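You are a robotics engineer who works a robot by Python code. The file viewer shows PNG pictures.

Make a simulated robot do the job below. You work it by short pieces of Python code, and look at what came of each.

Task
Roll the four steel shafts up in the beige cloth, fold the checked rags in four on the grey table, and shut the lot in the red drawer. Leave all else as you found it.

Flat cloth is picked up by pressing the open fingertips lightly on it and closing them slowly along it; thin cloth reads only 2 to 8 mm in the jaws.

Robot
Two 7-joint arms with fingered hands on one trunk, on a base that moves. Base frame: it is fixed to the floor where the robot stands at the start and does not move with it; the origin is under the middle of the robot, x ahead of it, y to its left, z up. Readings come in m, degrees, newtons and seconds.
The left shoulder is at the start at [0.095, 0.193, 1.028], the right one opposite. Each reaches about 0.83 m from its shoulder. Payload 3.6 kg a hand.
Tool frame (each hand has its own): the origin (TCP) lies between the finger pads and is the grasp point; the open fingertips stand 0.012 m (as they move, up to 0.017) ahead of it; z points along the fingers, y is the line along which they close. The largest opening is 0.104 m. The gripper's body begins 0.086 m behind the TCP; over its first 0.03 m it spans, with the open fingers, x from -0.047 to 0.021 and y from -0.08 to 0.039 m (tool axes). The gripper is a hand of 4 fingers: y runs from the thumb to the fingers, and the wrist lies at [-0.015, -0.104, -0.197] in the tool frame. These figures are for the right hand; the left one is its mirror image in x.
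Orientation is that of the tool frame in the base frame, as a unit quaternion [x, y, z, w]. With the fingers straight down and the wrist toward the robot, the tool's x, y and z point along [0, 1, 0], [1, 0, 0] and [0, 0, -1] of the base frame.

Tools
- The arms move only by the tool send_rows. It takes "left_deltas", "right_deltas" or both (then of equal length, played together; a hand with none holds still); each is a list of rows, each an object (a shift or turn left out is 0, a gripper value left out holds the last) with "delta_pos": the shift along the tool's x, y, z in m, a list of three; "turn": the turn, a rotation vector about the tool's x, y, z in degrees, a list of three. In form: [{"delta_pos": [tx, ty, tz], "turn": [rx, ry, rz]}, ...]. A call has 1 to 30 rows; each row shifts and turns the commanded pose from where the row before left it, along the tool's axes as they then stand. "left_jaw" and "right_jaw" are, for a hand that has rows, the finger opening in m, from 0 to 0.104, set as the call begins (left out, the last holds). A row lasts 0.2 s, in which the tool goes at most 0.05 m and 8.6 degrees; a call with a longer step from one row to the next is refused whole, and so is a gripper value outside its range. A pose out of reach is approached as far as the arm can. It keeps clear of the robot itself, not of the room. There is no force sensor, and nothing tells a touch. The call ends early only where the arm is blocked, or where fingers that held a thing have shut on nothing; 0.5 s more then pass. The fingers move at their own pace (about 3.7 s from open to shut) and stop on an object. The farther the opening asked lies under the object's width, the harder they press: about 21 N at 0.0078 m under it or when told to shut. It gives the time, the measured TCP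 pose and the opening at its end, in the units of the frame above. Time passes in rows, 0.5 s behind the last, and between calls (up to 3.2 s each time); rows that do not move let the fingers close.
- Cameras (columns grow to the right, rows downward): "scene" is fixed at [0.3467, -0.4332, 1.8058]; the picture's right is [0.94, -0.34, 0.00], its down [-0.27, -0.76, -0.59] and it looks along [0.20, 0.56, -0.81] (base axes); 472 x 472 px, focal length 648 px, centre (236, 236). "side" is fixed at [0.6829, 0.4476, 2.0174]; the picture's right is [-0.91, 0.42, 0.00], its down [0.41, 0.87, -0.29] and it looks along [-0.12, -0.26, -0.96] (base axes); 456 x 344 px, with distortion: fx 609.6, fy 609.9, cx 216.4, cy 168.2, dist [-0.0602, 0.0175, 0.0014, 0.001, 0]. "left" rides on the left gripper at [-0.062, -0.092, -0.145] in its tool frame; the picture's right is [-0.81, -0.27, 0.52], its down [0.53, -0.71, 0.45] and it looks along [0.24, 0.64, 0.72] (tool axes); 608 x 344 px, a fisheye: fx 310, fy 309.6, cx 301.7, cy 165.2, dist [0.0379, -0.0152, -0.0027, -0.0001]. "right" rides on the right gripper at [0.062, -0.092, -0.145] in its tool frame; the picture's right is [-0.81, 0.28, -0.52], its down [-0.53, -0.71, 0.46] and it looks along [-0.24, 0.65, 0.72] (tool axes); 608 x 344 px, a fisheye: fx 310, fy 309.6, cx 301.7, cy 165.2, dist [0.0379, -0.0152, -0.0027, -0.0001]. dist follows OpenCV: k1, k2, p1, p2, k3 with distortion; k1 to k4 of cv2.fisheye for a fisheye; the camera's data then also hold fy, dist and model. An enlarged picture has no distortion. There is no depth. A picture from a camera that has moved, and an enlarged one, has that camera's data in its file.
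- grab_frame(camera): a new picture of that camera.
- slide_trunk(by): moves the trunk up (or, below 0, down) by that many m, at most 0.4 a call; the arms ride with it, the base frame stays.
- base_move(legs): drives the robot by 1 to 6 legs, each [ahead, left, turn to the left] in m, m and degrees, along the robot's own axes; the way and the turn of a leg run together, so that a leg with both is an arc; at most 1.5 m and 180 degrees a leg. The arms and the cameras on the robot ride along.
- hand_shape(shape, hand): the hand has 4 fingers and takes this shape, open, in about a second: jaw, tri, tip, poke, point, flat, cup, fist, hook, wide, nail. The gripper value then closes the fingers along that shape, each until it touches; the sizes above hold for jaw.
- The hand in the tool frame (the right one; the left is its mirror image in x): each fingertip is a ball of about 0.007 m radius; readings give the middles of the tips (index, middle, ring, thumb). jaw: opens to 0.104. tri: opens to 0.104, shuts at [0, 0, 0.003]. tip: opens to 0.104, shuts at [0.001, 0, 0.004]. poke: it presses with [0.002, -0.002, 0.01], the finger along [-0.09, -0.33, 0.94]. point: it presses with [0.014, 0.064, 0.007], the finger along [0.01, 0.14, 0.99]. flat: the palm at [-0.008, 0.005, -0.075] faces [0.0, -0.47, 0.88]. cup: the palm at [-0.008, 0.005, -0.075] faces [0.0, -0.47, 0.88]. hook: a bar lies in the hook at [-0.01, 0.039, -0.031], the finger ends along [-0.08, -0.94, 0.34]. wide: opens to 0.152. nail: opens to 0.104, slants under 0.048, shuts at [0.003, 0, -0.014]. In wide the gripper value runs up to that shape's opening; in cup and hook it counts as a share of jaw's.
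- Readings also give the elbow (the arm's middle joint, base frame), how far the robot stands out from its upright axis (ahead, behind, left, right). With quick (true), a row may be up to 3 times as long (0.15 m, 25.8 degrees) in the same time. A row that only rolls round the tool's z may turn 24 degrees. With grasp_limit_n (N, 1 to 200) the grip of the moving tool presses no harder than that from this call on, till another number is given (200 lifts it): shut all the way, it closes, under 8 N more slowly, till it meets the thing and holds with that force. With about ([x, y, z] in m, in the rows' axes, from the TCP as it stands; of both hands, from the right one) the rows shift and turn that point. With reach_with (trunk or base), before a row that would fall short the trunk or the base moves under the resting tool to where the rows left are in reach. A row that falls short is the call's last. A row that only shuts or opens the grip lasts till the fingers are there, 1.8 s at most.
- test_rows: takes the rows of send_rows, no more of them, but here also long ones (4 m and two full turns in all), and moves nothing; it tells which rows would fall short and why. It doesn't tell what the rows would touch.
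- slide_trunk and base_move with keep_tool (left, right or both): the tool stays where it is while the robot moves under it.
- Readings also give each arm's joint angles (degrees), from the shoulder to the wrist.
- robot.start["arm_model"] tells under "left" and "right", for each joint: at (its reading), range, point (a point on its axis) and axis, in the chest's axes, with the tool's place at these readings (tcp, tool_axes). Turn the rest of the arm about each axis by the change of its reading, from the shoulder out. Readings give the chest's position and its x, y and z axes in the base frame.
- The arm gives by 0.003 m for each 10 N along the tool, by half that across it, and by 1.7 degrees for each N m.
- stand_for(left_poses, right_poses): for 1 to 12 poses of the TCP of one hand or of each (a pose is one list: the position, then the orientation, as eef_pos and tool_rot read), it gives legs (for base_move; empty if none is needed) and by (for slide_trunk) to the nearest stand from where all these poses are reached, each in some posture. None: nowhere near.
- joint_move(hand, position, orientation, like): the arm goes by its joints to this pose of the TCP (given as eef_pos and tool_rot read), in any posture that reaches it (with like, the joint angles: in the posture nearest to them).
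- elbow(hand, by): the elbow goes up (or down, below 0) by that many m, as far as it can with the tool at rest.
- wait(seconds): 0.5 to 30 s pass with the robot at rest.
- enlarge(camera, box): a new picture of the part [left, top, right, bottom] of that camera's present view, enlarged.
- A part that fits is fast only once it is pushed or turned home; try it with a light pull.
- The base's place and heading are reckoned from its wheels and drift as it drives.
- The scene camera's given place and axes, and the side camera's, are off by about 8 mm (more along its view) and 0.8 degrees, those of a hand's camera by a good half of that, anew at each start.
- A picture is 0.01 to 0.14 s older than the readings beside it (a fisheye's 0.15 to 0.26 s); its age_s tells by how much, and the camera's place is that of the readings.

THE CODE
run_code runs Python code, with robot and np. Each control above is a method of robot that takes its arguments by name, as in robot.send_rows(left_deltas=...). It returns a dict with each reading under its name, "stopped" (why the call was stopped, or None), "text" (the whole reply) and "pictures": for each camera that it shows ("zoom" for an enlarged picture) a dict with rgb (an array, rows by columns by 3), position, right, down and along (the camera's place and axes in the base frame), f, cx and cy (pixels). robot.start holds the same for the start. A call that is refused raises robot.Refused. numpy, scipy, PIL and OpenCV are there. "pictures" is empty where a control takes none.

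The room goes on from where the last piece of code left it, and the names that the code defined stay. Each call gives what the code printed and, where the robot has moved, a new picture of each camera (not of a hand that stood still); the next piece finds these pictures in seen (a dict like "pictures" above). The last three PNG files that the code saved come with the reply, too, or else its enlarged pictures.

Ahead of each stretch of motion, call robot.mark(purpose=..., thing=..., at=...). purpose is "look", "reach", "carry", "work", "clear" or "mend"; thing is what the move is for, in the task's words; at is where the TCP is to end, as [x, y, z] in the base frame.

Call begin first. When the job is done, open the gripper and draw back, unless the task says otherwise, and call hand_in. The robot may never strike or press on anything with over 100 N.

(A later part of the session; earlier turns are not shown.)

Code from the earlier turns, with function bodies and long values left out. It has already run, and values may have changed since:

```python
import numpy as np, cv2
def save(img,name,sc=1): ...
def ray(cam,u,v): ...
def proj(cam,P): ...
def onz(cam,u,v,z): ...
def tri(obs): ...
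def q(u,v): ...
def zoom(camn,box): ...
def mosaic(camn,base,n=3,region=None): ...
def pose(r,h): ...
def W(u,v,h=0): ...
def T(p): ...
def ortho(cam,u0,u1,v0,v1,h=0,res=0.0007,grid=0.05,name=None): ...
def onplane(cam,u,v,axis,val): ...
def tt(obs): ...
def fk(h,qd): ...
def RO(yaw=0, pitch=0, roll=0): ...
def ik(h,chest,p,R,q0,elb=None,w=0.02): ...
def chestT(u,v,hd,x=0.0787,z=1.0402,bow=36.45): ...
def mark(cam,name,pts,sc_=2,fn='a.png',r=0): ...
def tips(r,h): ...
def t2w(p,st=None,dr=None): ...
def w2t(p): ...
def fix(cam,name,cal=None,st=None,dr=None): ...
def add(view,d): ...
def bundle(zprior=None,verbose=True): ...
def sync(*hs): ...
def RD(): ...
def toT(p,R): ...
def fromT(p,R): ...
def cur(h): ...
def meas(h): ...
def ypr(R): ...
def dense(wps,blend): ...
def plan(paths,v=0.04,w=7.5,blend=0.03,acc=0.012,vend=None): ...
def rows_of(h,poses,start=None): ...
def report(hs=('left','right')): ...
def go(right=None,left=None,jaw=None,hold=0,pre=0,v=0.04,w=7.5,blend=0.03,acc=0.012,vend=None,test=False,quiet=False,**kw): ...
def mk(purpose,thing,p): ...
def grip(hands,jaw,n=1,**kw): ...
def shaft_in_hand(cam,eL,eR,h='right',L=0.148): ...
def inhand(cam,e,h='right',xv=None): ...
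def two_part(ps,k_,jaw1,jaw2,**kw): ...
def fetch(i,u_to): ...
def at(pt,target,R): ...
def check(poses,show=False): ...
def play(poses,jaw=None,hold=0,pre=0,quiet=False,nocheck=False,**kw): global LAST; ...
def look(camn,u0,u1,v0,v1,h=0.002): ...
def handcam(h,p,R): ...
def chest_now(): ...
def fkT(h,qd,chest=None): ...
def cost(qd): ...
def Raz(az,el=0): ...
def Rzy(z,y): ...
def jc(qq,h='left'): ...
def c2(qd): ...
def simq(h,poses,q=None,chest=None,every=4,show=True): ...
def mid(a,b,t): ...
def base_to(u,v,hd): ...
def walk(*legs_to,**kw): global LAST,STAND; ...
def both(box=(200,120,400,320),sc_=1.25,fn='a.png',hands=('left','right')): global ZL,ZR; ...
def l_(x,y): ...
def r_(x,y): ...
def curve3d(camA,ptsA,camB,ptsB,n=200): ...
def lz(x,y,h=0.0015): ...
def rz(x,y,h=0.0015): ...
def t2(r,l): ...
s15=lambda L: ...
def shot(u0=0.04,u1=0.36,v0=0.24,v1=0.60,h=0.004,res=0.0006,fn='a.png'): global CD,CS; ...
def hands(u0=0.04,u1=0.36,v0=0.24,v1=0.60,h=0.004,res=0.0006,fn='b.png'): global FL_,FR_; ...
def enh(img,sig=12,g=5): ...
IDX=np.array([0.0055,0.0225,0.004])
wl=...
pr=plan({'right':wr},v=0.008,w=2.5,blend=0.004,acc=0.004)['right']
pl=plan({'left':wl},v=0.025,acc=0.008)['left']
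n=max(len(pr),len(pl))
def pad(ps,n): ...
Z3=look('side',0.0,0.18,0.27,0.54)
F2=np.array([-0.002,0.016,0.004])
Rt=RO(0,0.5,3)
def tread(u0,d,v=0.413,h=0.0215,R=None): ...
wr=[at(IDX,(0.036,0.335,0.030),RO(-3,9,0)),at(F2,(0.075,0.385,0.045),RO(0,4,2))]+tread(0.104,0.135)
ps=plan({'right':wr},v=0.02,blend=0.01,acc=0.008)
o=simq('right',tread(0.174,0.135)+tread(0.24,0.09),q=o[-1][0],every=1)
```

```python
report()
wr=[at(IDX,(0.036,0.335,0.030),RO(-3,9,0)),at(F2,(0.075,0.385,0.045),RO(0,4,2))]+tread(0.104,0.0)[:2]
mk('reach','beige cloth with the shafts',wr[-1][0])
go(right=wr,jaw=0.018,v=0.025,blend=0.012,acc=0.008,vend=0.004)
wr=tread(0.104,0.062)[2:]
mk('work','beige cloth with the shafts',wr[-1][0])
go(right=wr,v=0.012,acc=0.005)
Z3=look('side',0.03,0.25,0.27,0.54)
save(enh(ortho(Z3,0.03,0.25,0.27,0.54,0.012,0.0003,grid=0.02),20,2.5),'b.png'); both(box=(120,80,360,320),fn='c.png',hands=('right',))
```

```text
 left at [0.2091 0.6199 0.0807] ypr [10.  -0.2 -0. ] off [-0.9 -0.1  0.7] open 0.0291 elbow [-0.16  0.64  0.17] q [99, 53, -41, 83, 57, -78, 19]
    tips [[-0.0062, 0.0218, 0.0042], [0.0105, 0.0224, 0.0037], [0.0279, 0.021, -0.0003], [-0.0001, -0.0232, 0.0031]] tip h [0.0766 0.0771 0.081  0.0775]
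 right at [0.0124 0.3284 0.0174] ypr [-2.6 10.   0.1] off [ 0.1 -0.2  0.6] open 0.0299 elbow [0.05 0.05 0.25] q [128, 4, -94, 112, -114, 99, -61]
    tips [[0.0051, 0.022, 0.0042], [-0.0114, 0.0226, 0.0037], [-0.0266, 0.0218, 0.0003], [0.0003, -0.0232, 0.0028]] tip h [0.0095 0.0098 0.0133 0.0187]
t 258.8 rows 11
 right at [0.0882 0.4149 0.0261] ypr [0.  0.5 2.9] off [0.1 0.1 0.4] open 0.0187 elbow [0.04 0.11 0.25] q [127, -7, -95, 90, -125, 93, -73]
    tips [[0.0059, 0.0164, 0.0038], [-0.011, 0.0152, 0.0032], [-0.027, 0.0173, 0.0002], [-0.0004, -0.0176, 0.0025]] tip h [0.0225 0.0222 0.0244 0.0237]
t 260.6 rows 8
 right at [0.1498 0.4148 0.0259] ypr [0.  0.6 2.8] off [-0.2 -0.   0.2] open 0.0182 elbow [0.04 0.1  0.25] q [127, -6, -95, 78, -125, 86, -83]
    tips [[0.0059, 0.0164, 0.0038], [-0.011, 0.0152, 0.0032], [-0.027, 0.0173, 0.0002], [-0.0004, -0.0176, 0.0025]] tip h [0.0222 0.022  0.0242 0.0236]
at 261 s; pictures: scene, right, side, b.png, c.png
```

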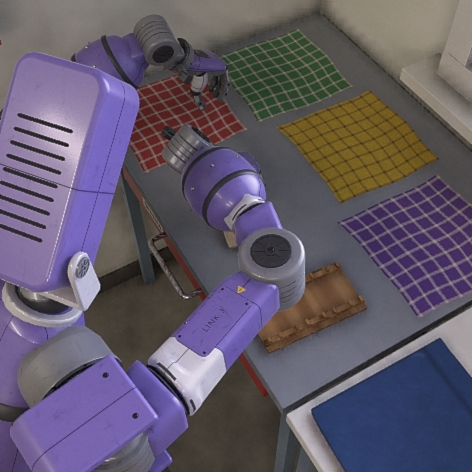

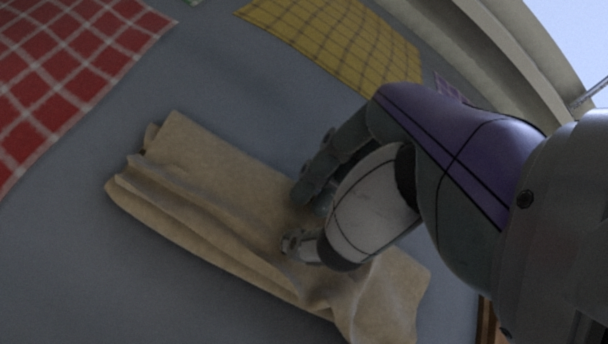

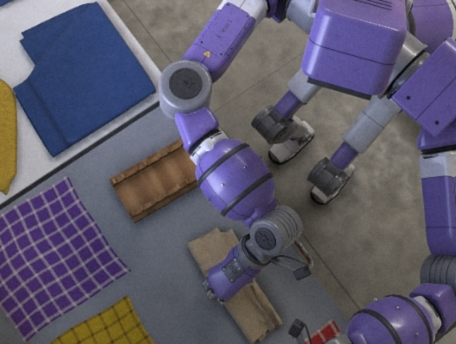

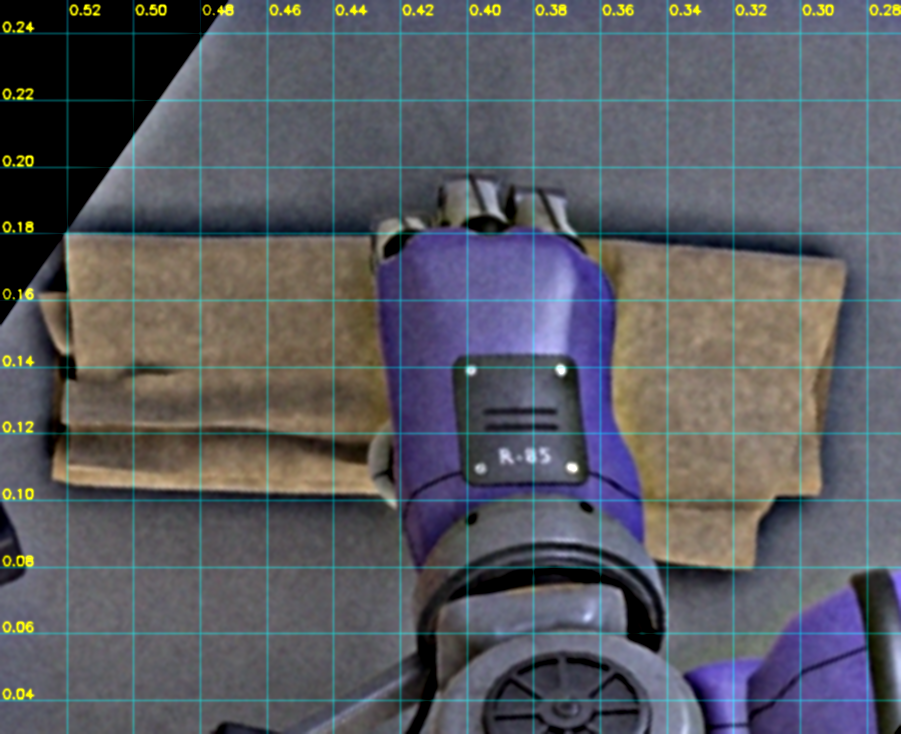

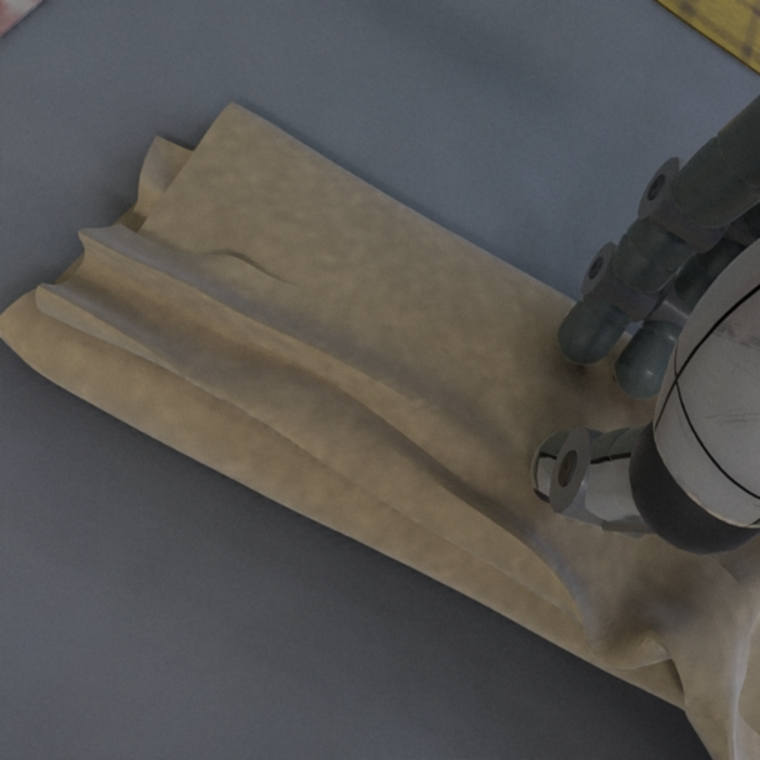

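```python
report(('right',))
wr=[at(F2,(0.166,0.413,0.0185),Rt),at(F2,(0.206,0.413,0.0185),Rt)]
mk('work','beige cloth with the shafts',wr[-1][0])
go(right=wr,v=0.008,acc=0.004,blend=0.001)
Z3=look('side',0.05,0.27,0.27,0.54)
save(enh(ortho(Z3,0.05,0.27,0.27,0.54,0.012,0.0003,grid=0.02),20,2.5),'b.png'); both(box=(90,80,350,340),fn='c.png',hands=('right',))
ZL2=fix(zoom('left',[440,180,608,344]),'left'); save(ZL2['rgb'],'a.png',1.2)
```

```text
right at [0.1498 0.4148 0.0259] ypr [0.  0.6 2.8] off [-0.2 -0.   0.2] open 0.0182 elbow [0.04 0.1  0.25] q [127, -6, -95, 78, -125, 86, -83]
    tips [[0.0059, 0.0164, 0.0038], [-0.011, 0.0152, 0.0032], [-0.027, 0.0173, 0.0002], [-0.0004, -0.0176, 0.0025]] tip h [0.0222 0.022  0.0242 0.0236]
t 262.6 rows 8
 right at [0.1897 0.4149 0.0234] ypr [0.  0.5 2.9] off [-0.3  0.1  0.7] open 0.0182 elbow [0.03 0.11 0.24] q [126, -7, -95, 69, -125, 81, -89]
    tips [[0.0059, 0.0164, 0.0038], [-0.011, 0.0152, 0.0032], [-0.027, 0.0173, 0.0002], [-0.0004, -0.0176, 0.0025]] tip h [0.0198 0.0195 0.0217 0.021 ]
at 263 s; pictures: scene, right, side, b.png, c.png, a.png
```

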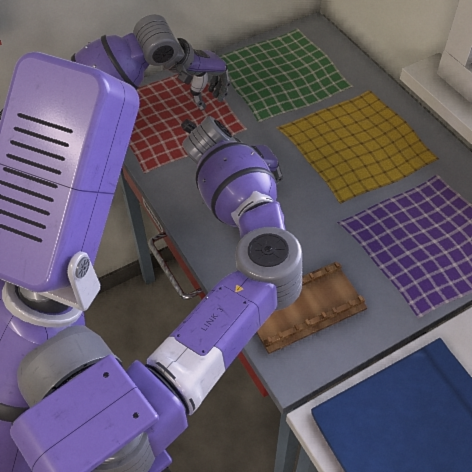

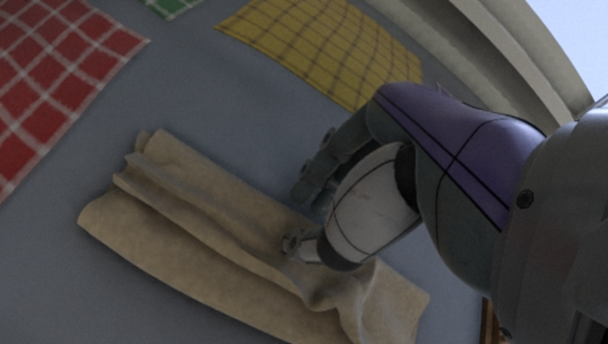

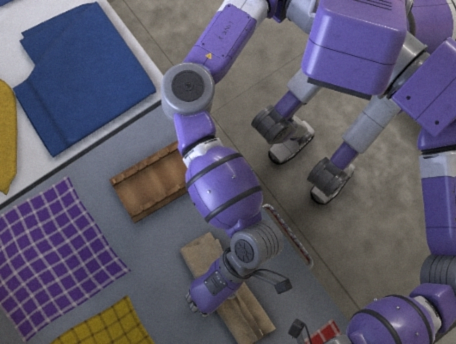

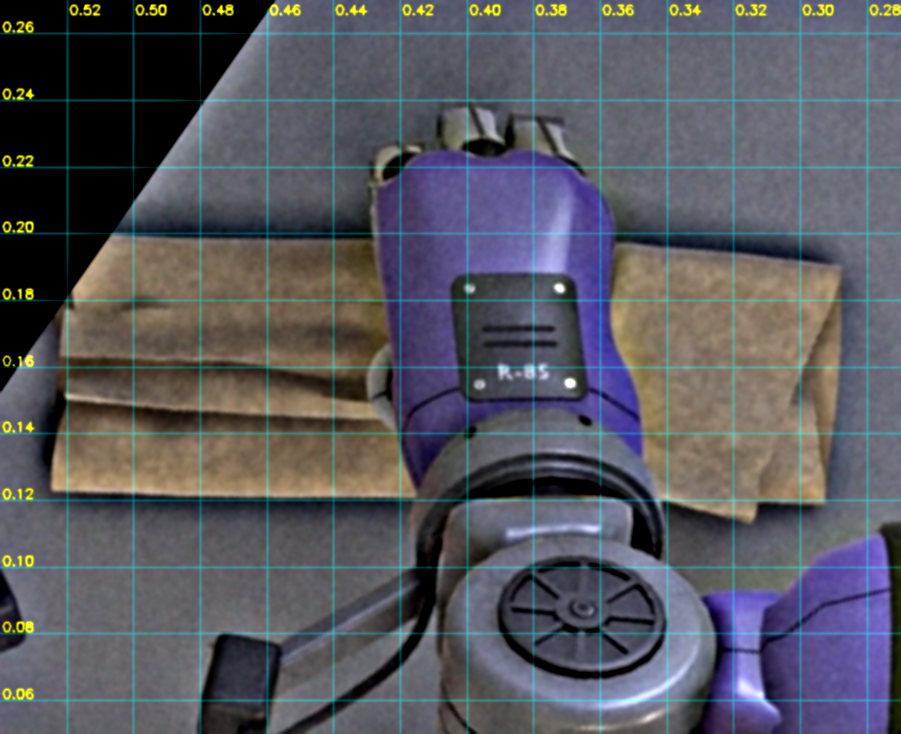

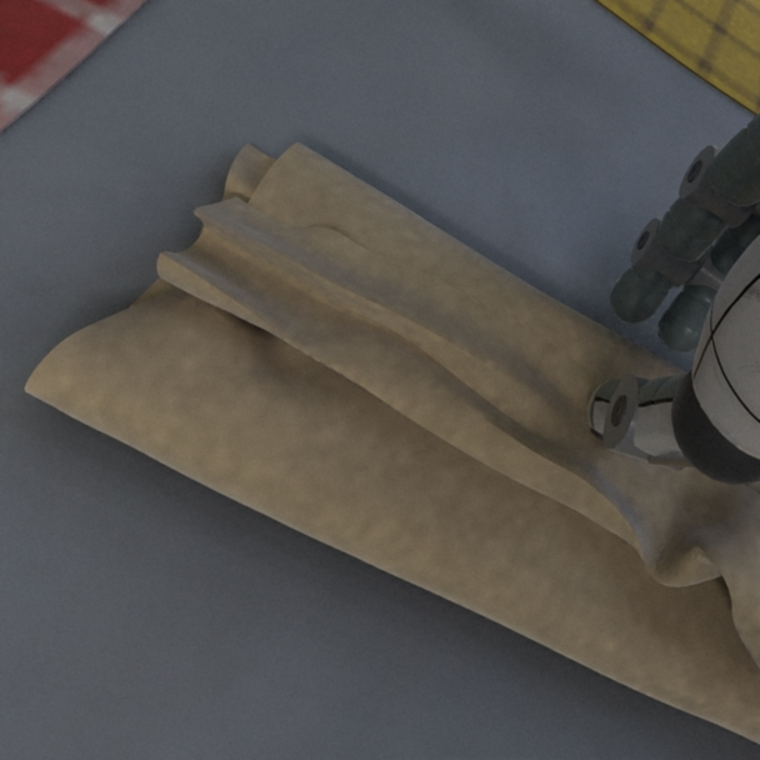

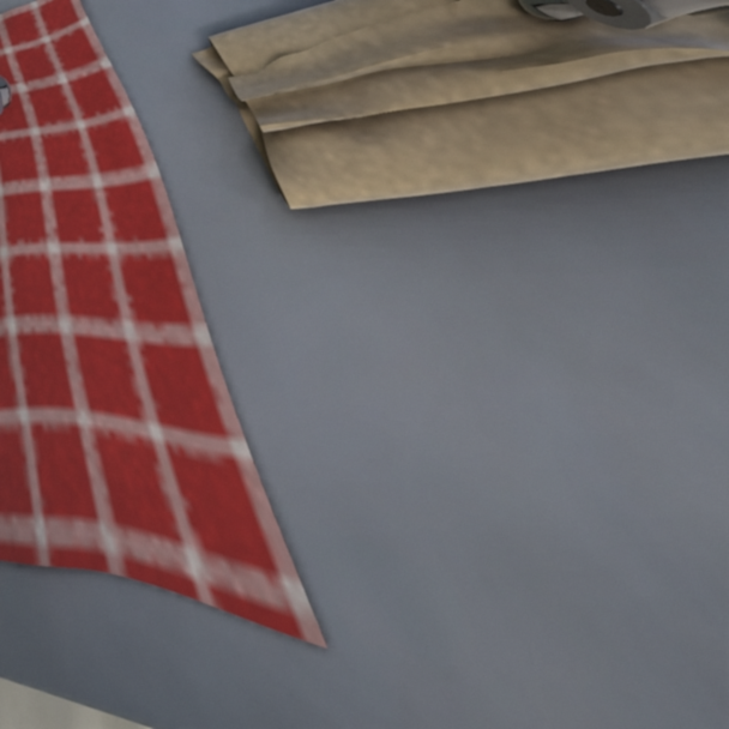

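```python
Rp=RO(0,12,3)
wr=[at(F2,(0.205,0.413,0.0190),RO(0,9,3)),at(F2,(0.199,0.413,0.0195),Rp),at(F2,(0.190,0.413,0.0205),Rp),at(F2,(0.168,0.413,0.0210),Rp)]
mk('work','beige cloth with the shafts',wr[-1][0])
go(right=wr,v=0.008,w=4,acc=0.004,blend=0.003)
def rollview(u0=0.05,u1=0.27,box=(90,80,350,340),hand='right'):
    global Z3
    Z3=look('side',u0,u1,0.27,0.54)
    save(enh(ortho(Z3,u0,u1,0.27,0.54,0.012,0.0003,grid=0.02),20,2.5),'b.png'); both(box=box,fn='c.png',hands=(hand,))
rollview()
```

```text
t 265.3 rows 9
 right at [0.153  0.4146 0.0291] ypr [-0.1 12.   3. ] off [-0.2 -0.2  0.8] open 0.0192 elbow [0.04 0.11 0.24] q [126, -7, -90, 68, -115, 85, -93]
    tips [[0.0067, 0.0152, 0.0043], [-0.011, 0.0152, 0.0032], [-0.027, 0.0173, 0.0002], [-0.0004, -0.0176, 0.0025]] tip h [0.0221 0.0223 0.0239 0.0303]
at 265 s; pictures: scene, right, side, b.png, c.png
```

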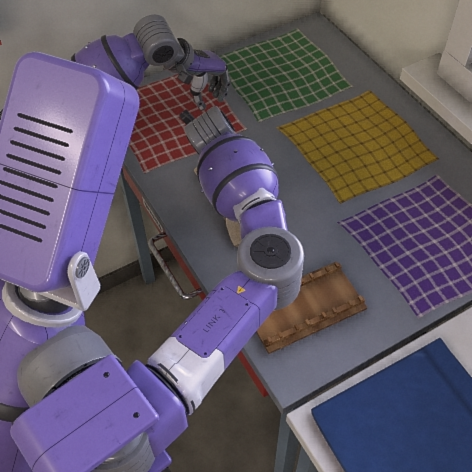

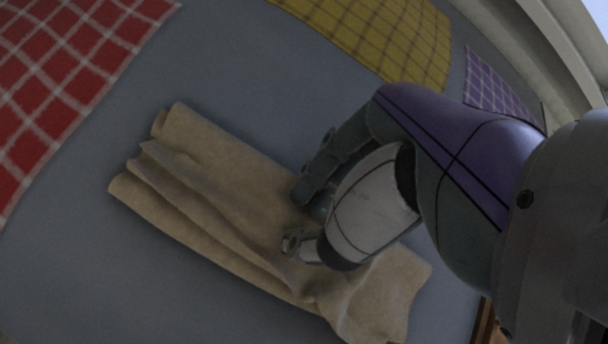

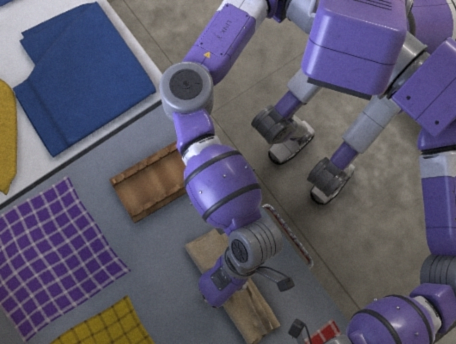

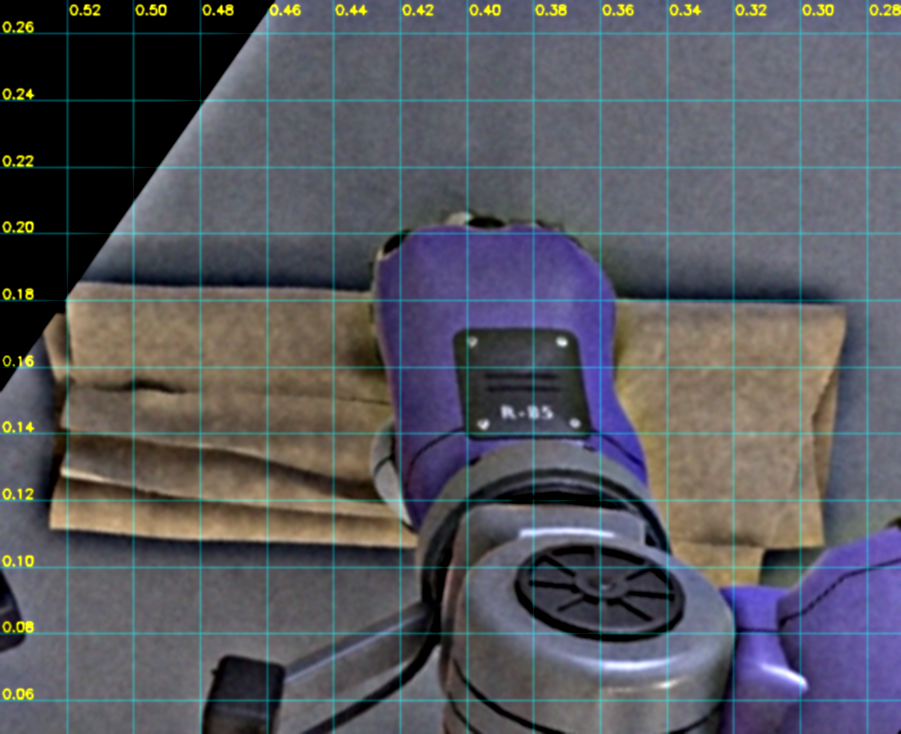

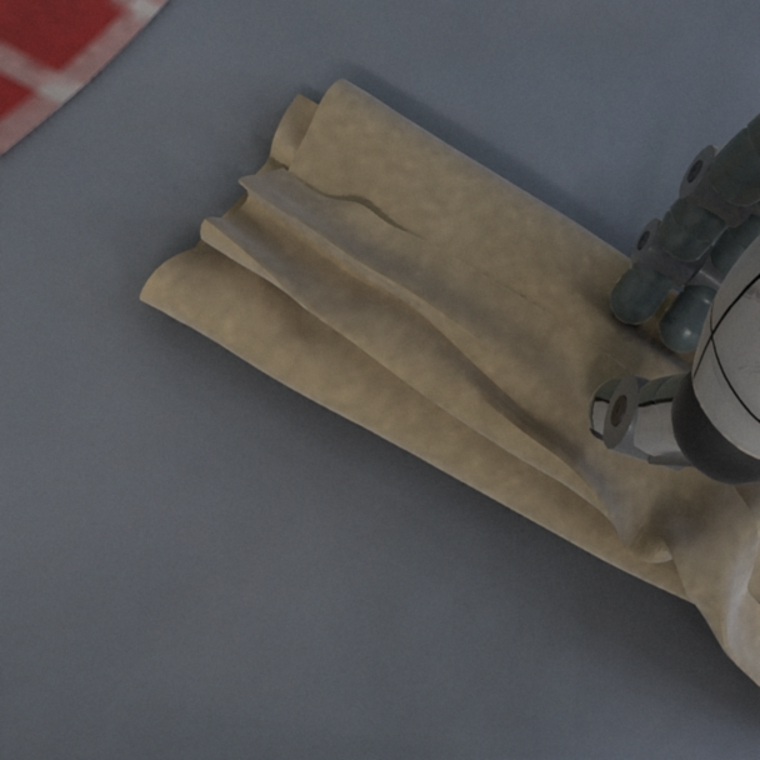

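```python
wr=[at(F2,(0.160,0.413,0.0203),Rp),at(F2,(0.102,0.413,0.0203),Rp)]
mk('work','beige cloth with the shafts',wr[-1][0])
go(right=wr,v=0.012,acc=0.005,blend=0.003)
rollview(0.0,0.2)
ZL2=fix(zoom('left',[440,180,608,344]),'left'); save(ZL2['rgb'],'a.png',1.2)
```

```text
t 267.3 rows 8
 right at [0.0875 0.4144 0.0289] ypr [-0.1 12.   3. ] off [ 0.3 -0.4  1.3] open 0.0187 elbow [0.04 0.1  0.25] q [126, -6, -91, 83, -115, 90, -81]
    tips [[0.0044, 0.0159, 0.0044], [-0.011, 0.0152, 0.0032], [-0.027, 0.0173, 0.0002], [-0.0004, -0.0176, 0.0025]] tip h [0.0215 0.0221 0.0237 0.0301]
at 269 s; pictures: scene, right, side, b.png, c.png, a.png
```

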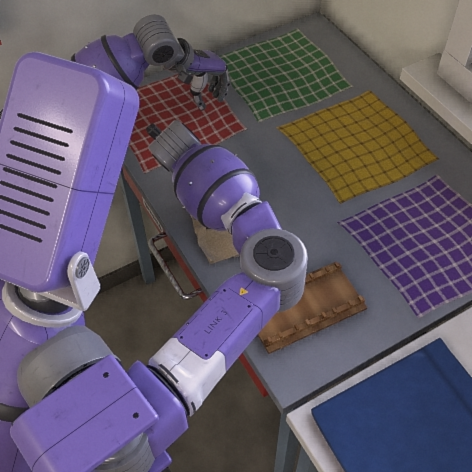

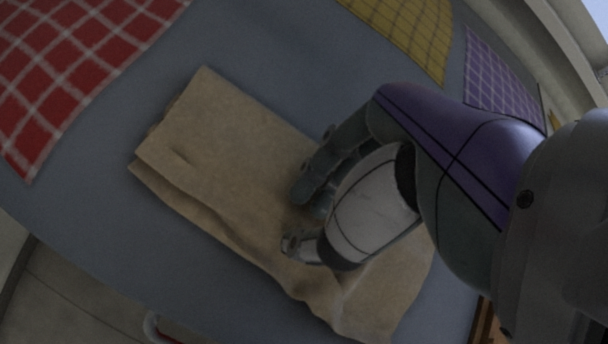

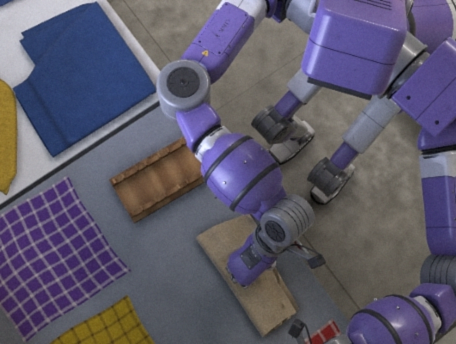

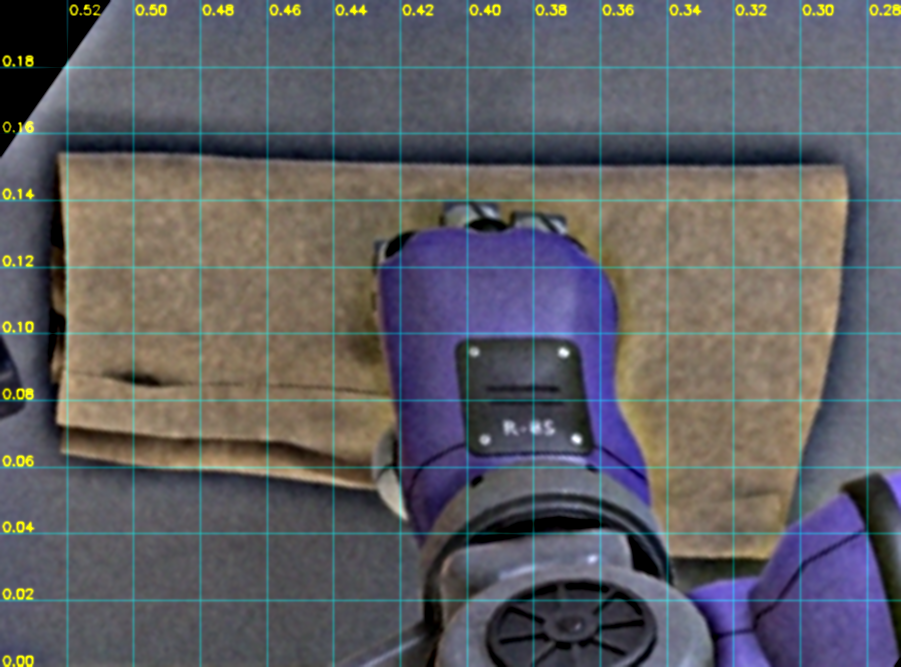

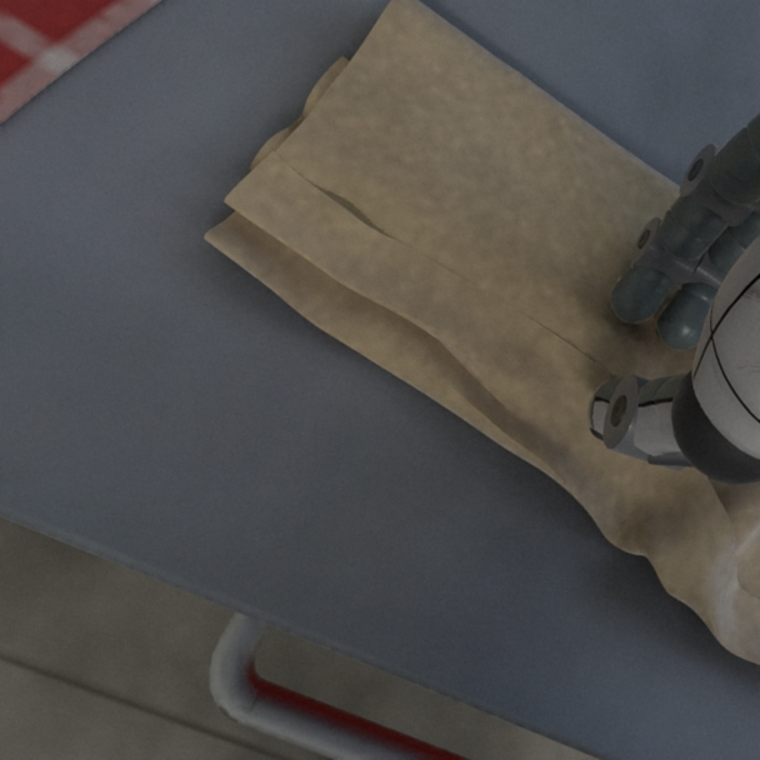

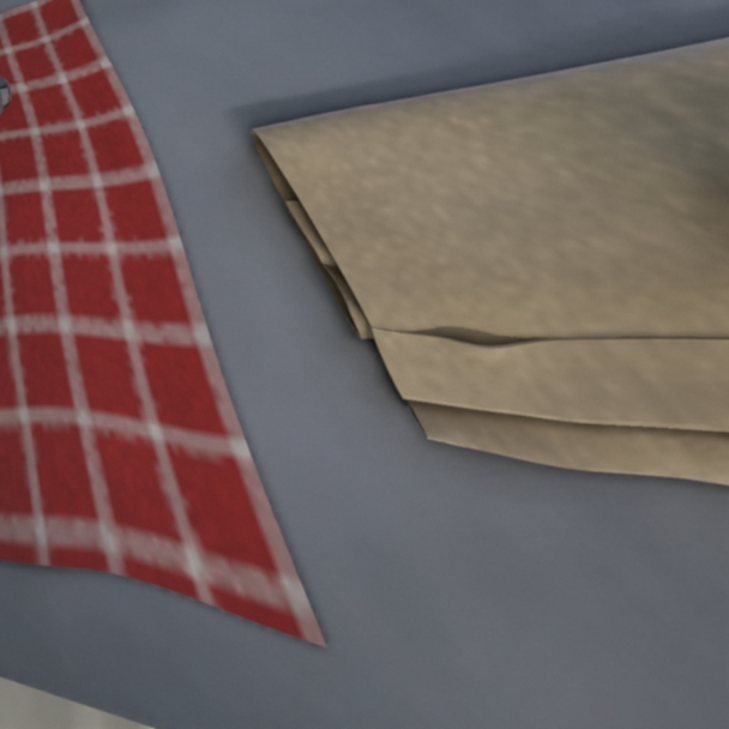

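```python
report(('right',))
wr=[at(F2,(0.106,0.413,0.034),Rp),at(F2,(0.150,0.413,0.034),Rp),at(F2,(0.156,0.413,0.0190),Rp),at(F2,(0.150,0.413,0.0192),Rp),at(F2,(0.140,0.413,0.0205),Rp),at(F2,(0.124,0.413,0.0208),Rp)]
mk('work','beige cloth with the shafts',wr[-1][0])
go(right=wr,v=0.012,acc=0.006,vend=0.003,blend=[0.008,0.008,0.002,0.003,0.003])
rollview(0.0,0.2)
ZL2=fix(zoom('left',[440,180,608,344]),'left'); save(ZL2['rgb'],'a.png',1.2)
```

```text
right at [0.0875 0.4144 0.0289] ypr [-0.1 12.   3. ] off [ 0.3 -0.4  1.3] open 0.0187 elbow [0.04 0.1  0.25] q [126, -6, -91, 83, -115, 90, -81]
    tips [[0.0044, 0.0159, 0.0044], [-0.011, 0.0152, 0.0032], [-0.027, 0.0173, 0.0002], [-0.0004, -0.0176, 0.0025]] tip h [0.0215 0.0221 0.0237 0.0301]
t 272.1 rows 12
 right at [0.1091 0.4146 0.0288] ypr [ 0. 12.  3.] off [-0.1 -0.2  0.7] open 0.019 elbow [0.04 0.1  0.25] q [127, -6, -91, 79, -115, 88, -85]
    tips [[0.0044, 0.0159, 0.0044], [-0.011, 0.0152, 0.0032], [-0.027, 0.0173, 0.0002], [-0.0004, -0.0176, 0.0025]] tip h [0.0214 0.022  0.0236 0.03  ]
at 274 s; pictures: scene, right, side, b.png, c.png, a.png
```

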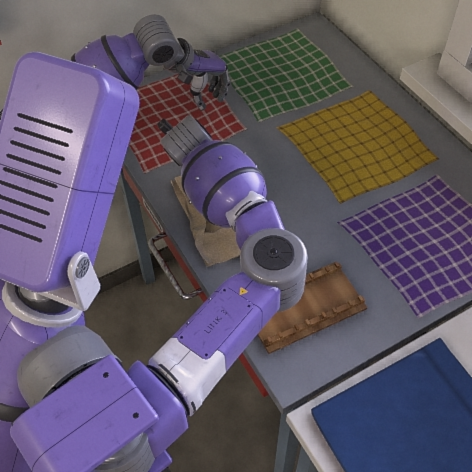

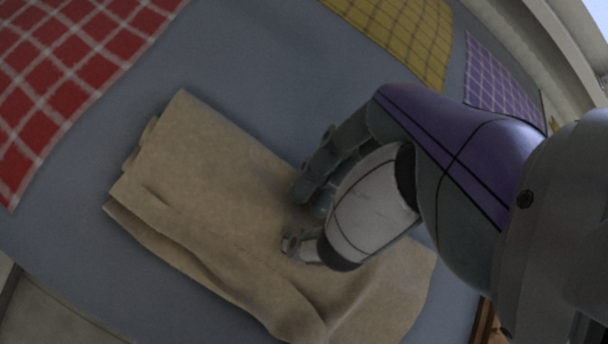

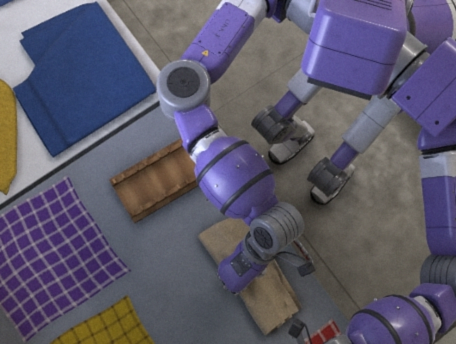

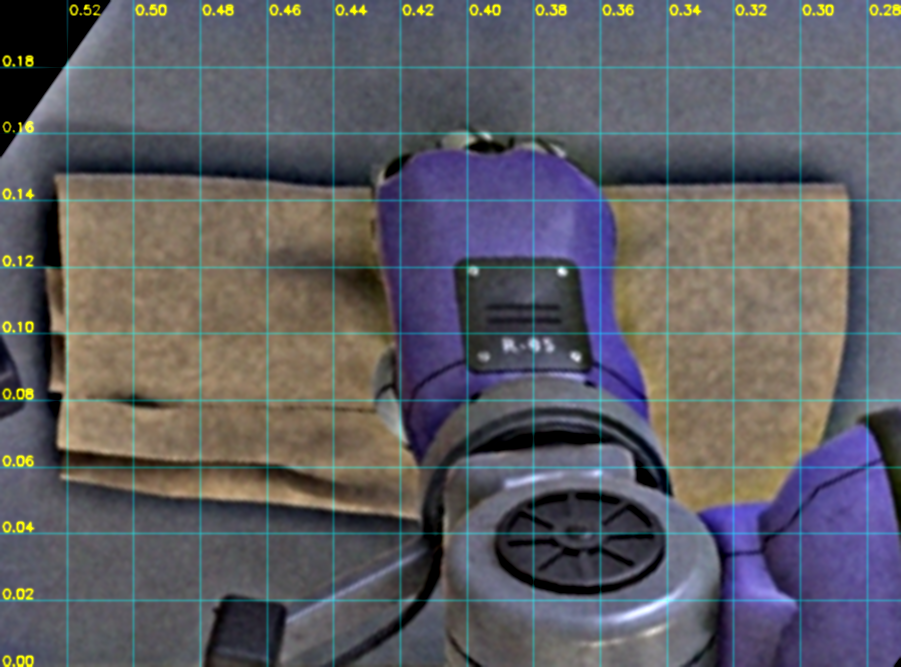

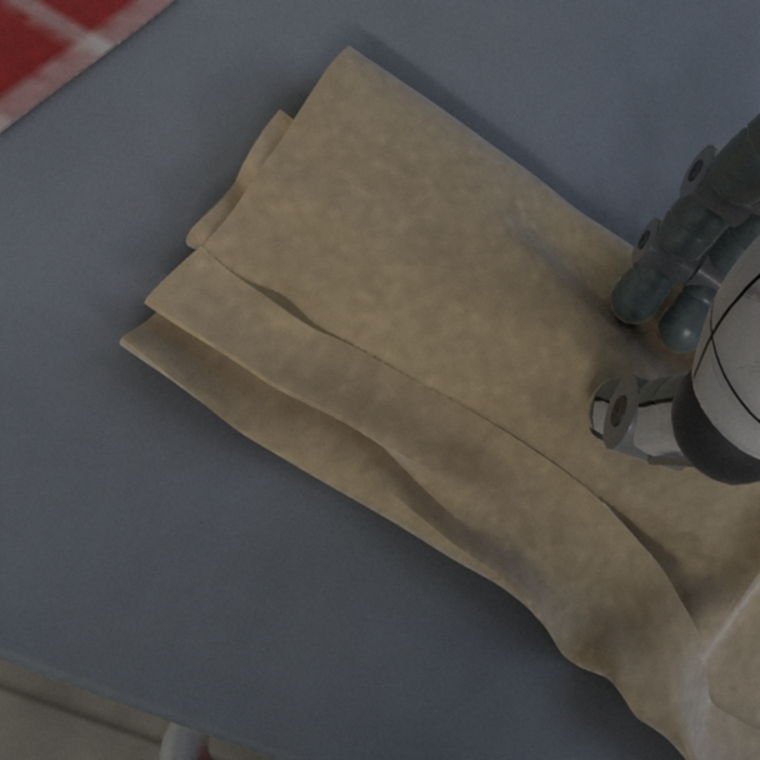

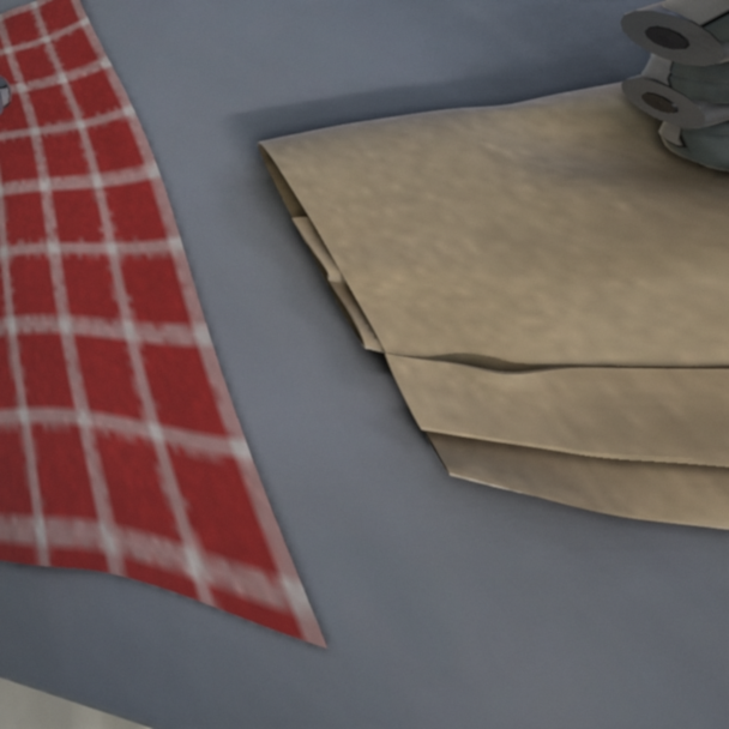

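```python
Rt=RO(0,1,4)
wr=[at(F2,(0.122,0.413,0.034),Rp),at(F2,(0.093,0.413,0.034),RO(0,4,4)),at(F2,(0.092,0.413,0.0185),Rt)]
mk('reach','beige cloth with the shafts',wr[-1][0])
go(right=wr,v=0.012,w=4,acc=0.006,vend=0.003,blend=0.008)
wr=[at(F2,(0.160,0.413,0.0185),Rt)]
mk('work','beige cloth with the shafts',wr[-1][0])
go(right=wr,v=0.012,acc=0.005)
rollview(0.02,0.22)
ZL2=fix(zoom('left',[440,180,608,344]),'left'); save(ZL2['rgb'],'a.png',1.2)
```

```text
t 276.0 rows 8
 right at [0.0758 0.4147 0.0248] ypr [0.1 0.7 4. ] off [-0.3 -0.   1.9] open 0.0192 elbow [0.04 0.1  0.25] q [127, -7, -95, 92, -125, 93, -70]
    tips [[0.0055, 0.0144, 0.004], [-0.0104, 0.0155, 0.0029], [-0.027, 0.0173, 0.0002], [-0.0004, -0.0176, 0.0025]] tip h [0.021  0.021  0.0225 0.0225]
t 278.3 rows 8
 right at [0.1437 0.4145 0.0243] ypr [0.1 0.9 3.9] off [-0.4 -0.2  1.4] open 0.0192 elbow [0.04 0.1  0.24] q [124, -5, -92, 80, -128, 88, -82]
    tips [[0.006, 0.0155, 0.0044], [-0.0107, 0.0182, 0.005], [-0.027, 0.0173, 0.0002], [-0.0004, -0.0176, 0.0025]] tip h [0.0201 0.0183 0.022  0.022 ]
at 280 s; pictures: scene, right, side, b.png, c.png, a.png
```

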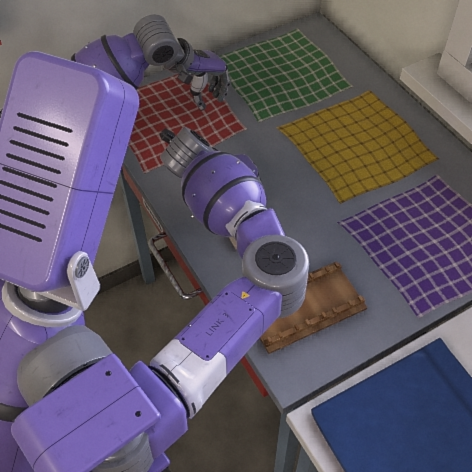

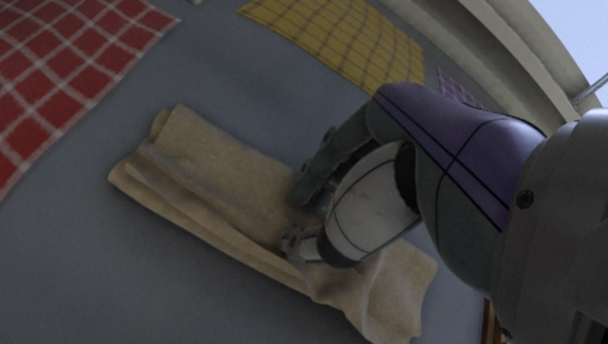

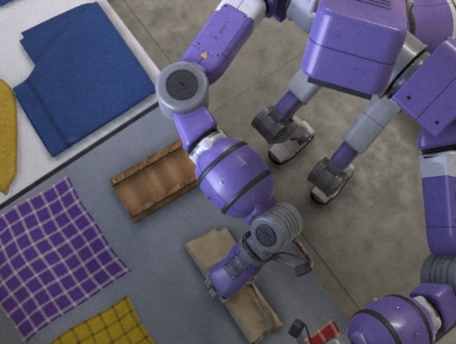

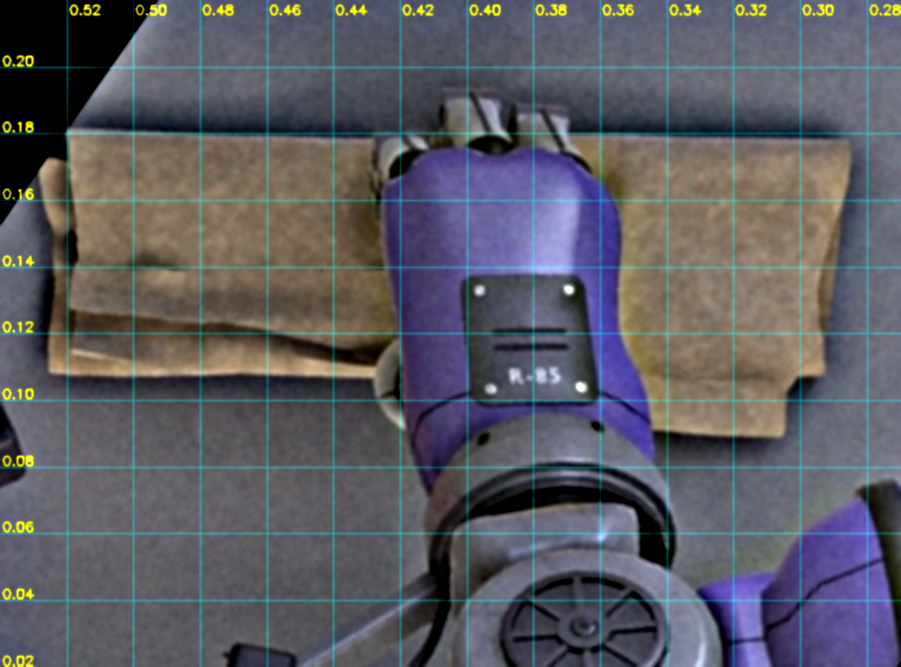

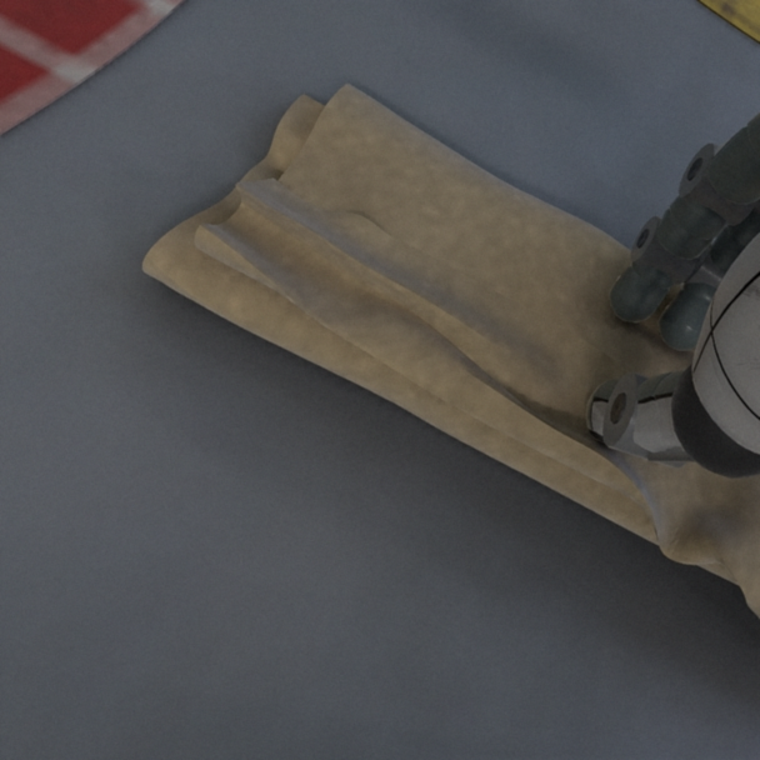

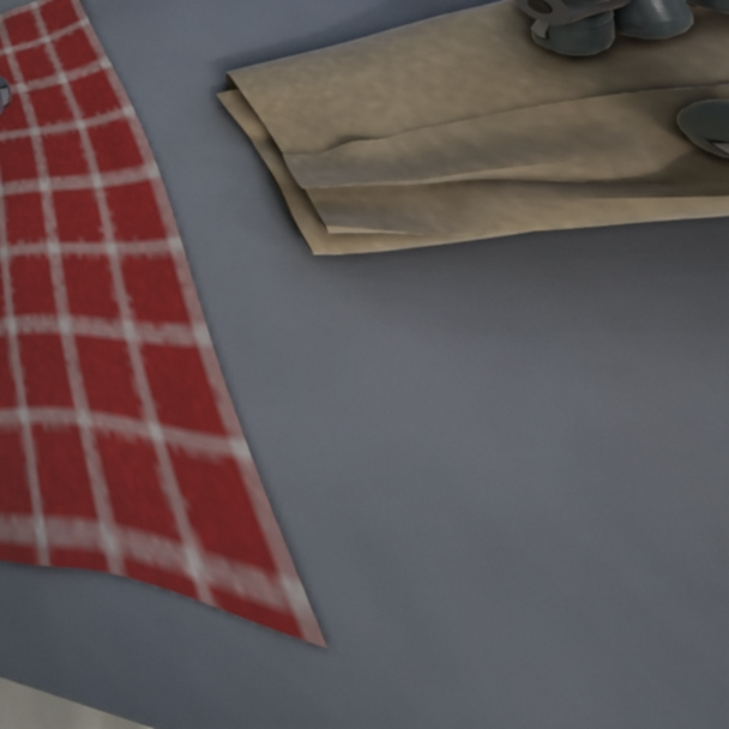

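```python
wr=[at(F2,(0.226,0.413,0.0185),Rt)]
mk('work','beige cloth with the shafts',wr[-1][0])
go(right=wr,v=0.012,acc=0.005)
rollview(0.06,0.28)
ZL2=fix(zoom('left',[440,160,608,328]),'left'); save(ZL2['rgb'],'a.png',1.2)
```

```text
t 281.7 rows 8
 right at [0.2108 0.4144 0.0245] ypr [0.1 0.9 4. ] off [ 0.7 -0.3  1.6] open 0.0161 elbow [0.03 0.11 0.24] q [124, -7, -92, 64, -127, 79, -94]
    tips [[0.006, 0.0155, 0.0044], [-0.0114, 0.016, 0.0041], [-0.027, 0.0173, 0.0002], [-0.0002, -0.0171, 0.004]] tip h [0.0203 0.0194 0.0221 0.0208]
at 282 s; pictures: scene, right, side, b.png, c.png, a.png
```

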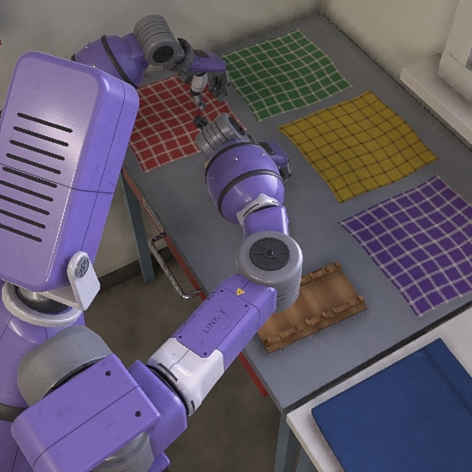

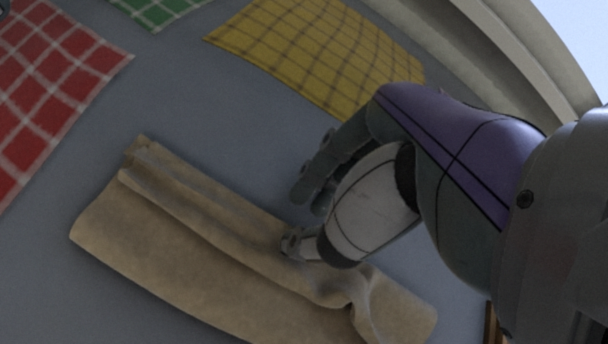

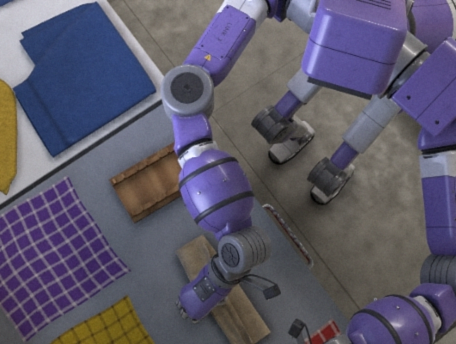

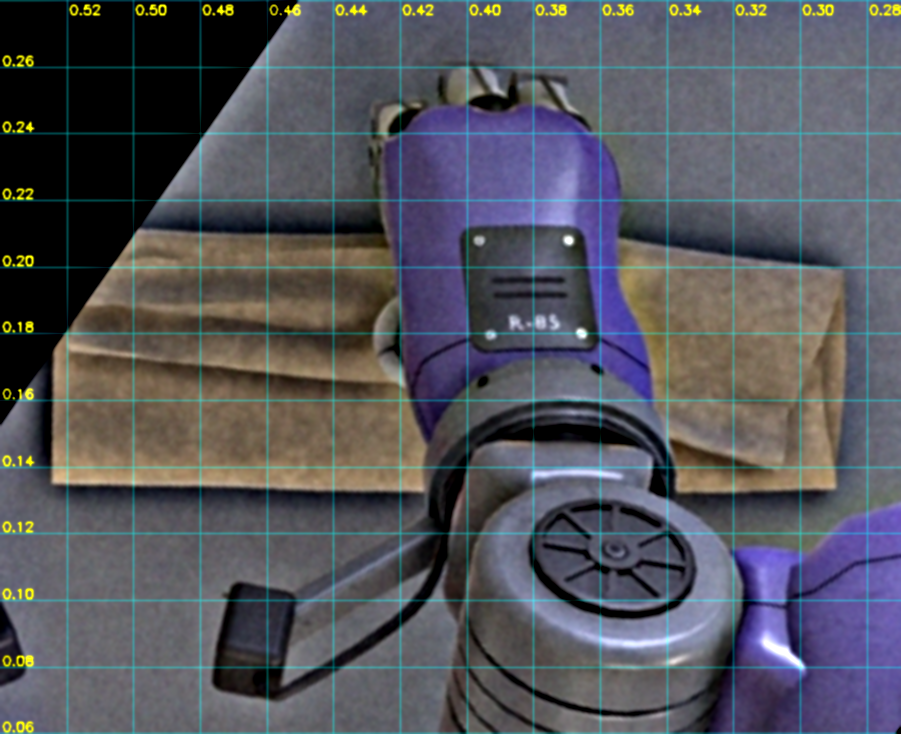

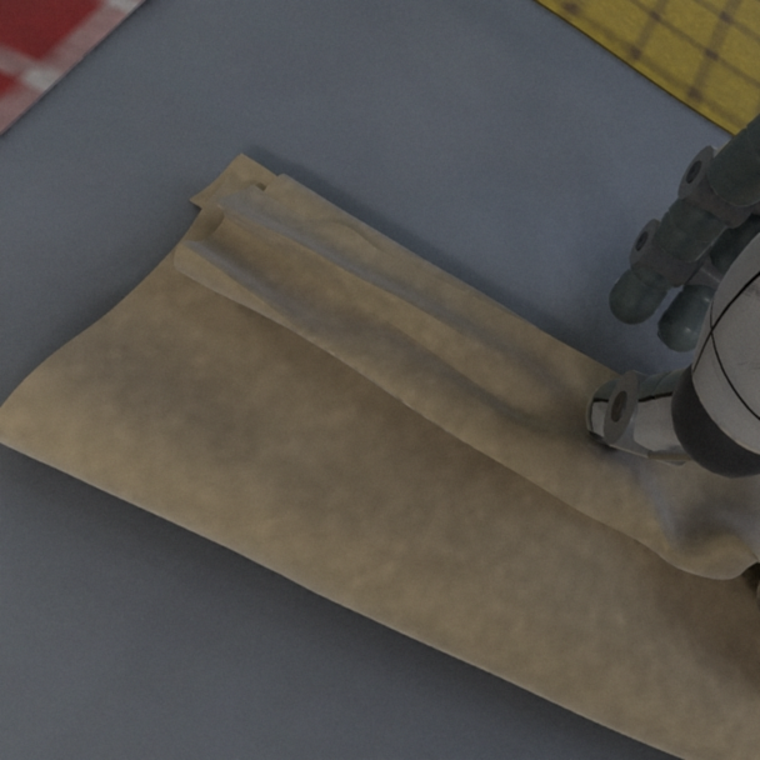

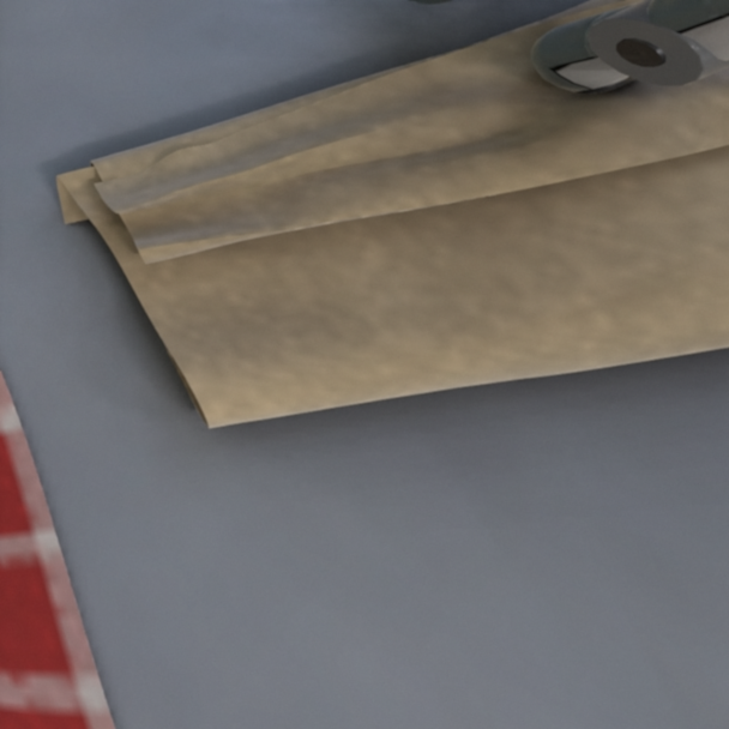

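```python
wr=[at(F2,(0.224,0.413,0.040),RO(0,4,4)),at(F2,(0.146,0.413,0.040),RO(0,3,4)),at(F2,(0.143,0.413,0.0180),Rt)]
mk('reach','beige cloth with the shafts',wr[-1][0])
go(right=wr,v=0.025,w=4,acc=0.008,vend=0.003,blend=0.012)
wr=[at(F2,(0.210,0.413,0.0180),Rt)]
mk('work','beige cloth with the shafts',wr[-1][0])
go(right=wr,v=0.012,acc=0.005)
rollview(0.10,0.32)
ZL2=fix(zoom('left',[440,130,608,298]),'left'); save(ZL2['rgb'],'a.png',1.2)
```

```text
t 284.0 rows 11
 right at [0.1274 0.4143 0.0253] ypr [-0.   1.2  3.9] off [ 0.3 -0.4  2.9] open 0.0172 elbow [0.04 0.1  0.24] q [125, -5, -93, 83, -127, 89, -80]
    tips [[0.006, 0.0155, 0.0044], [-0.0111, 0.015, 0.0028], [-0.027, 0.0173, 0.0002], [0.0003, -0.0169, 0.003]] tip h [0.021  0.0214 0.0229 0.0227]
t 286.4 rows 8
 right at [0.1934 0.4147 0.0254] ypr [-0.   1.   3.9] off [-0.7  0.   3. ] open 0.0185 elbow [0.04 0.1  0.24] q [125, -6, -93, 68, -126, 81, -91]
    tips [[0.006, 0.0155, 0.0044], [-0.0111, 0.0182, 0.0049], [-0.027, 0.0173, 0.0002], [0.0003, -0.0169, 0.003]] tip h [0.0211 0.0194 0.023  0.0227]
at 287 s; pictures: scene, right, side, b.png, c.png, a.png
```

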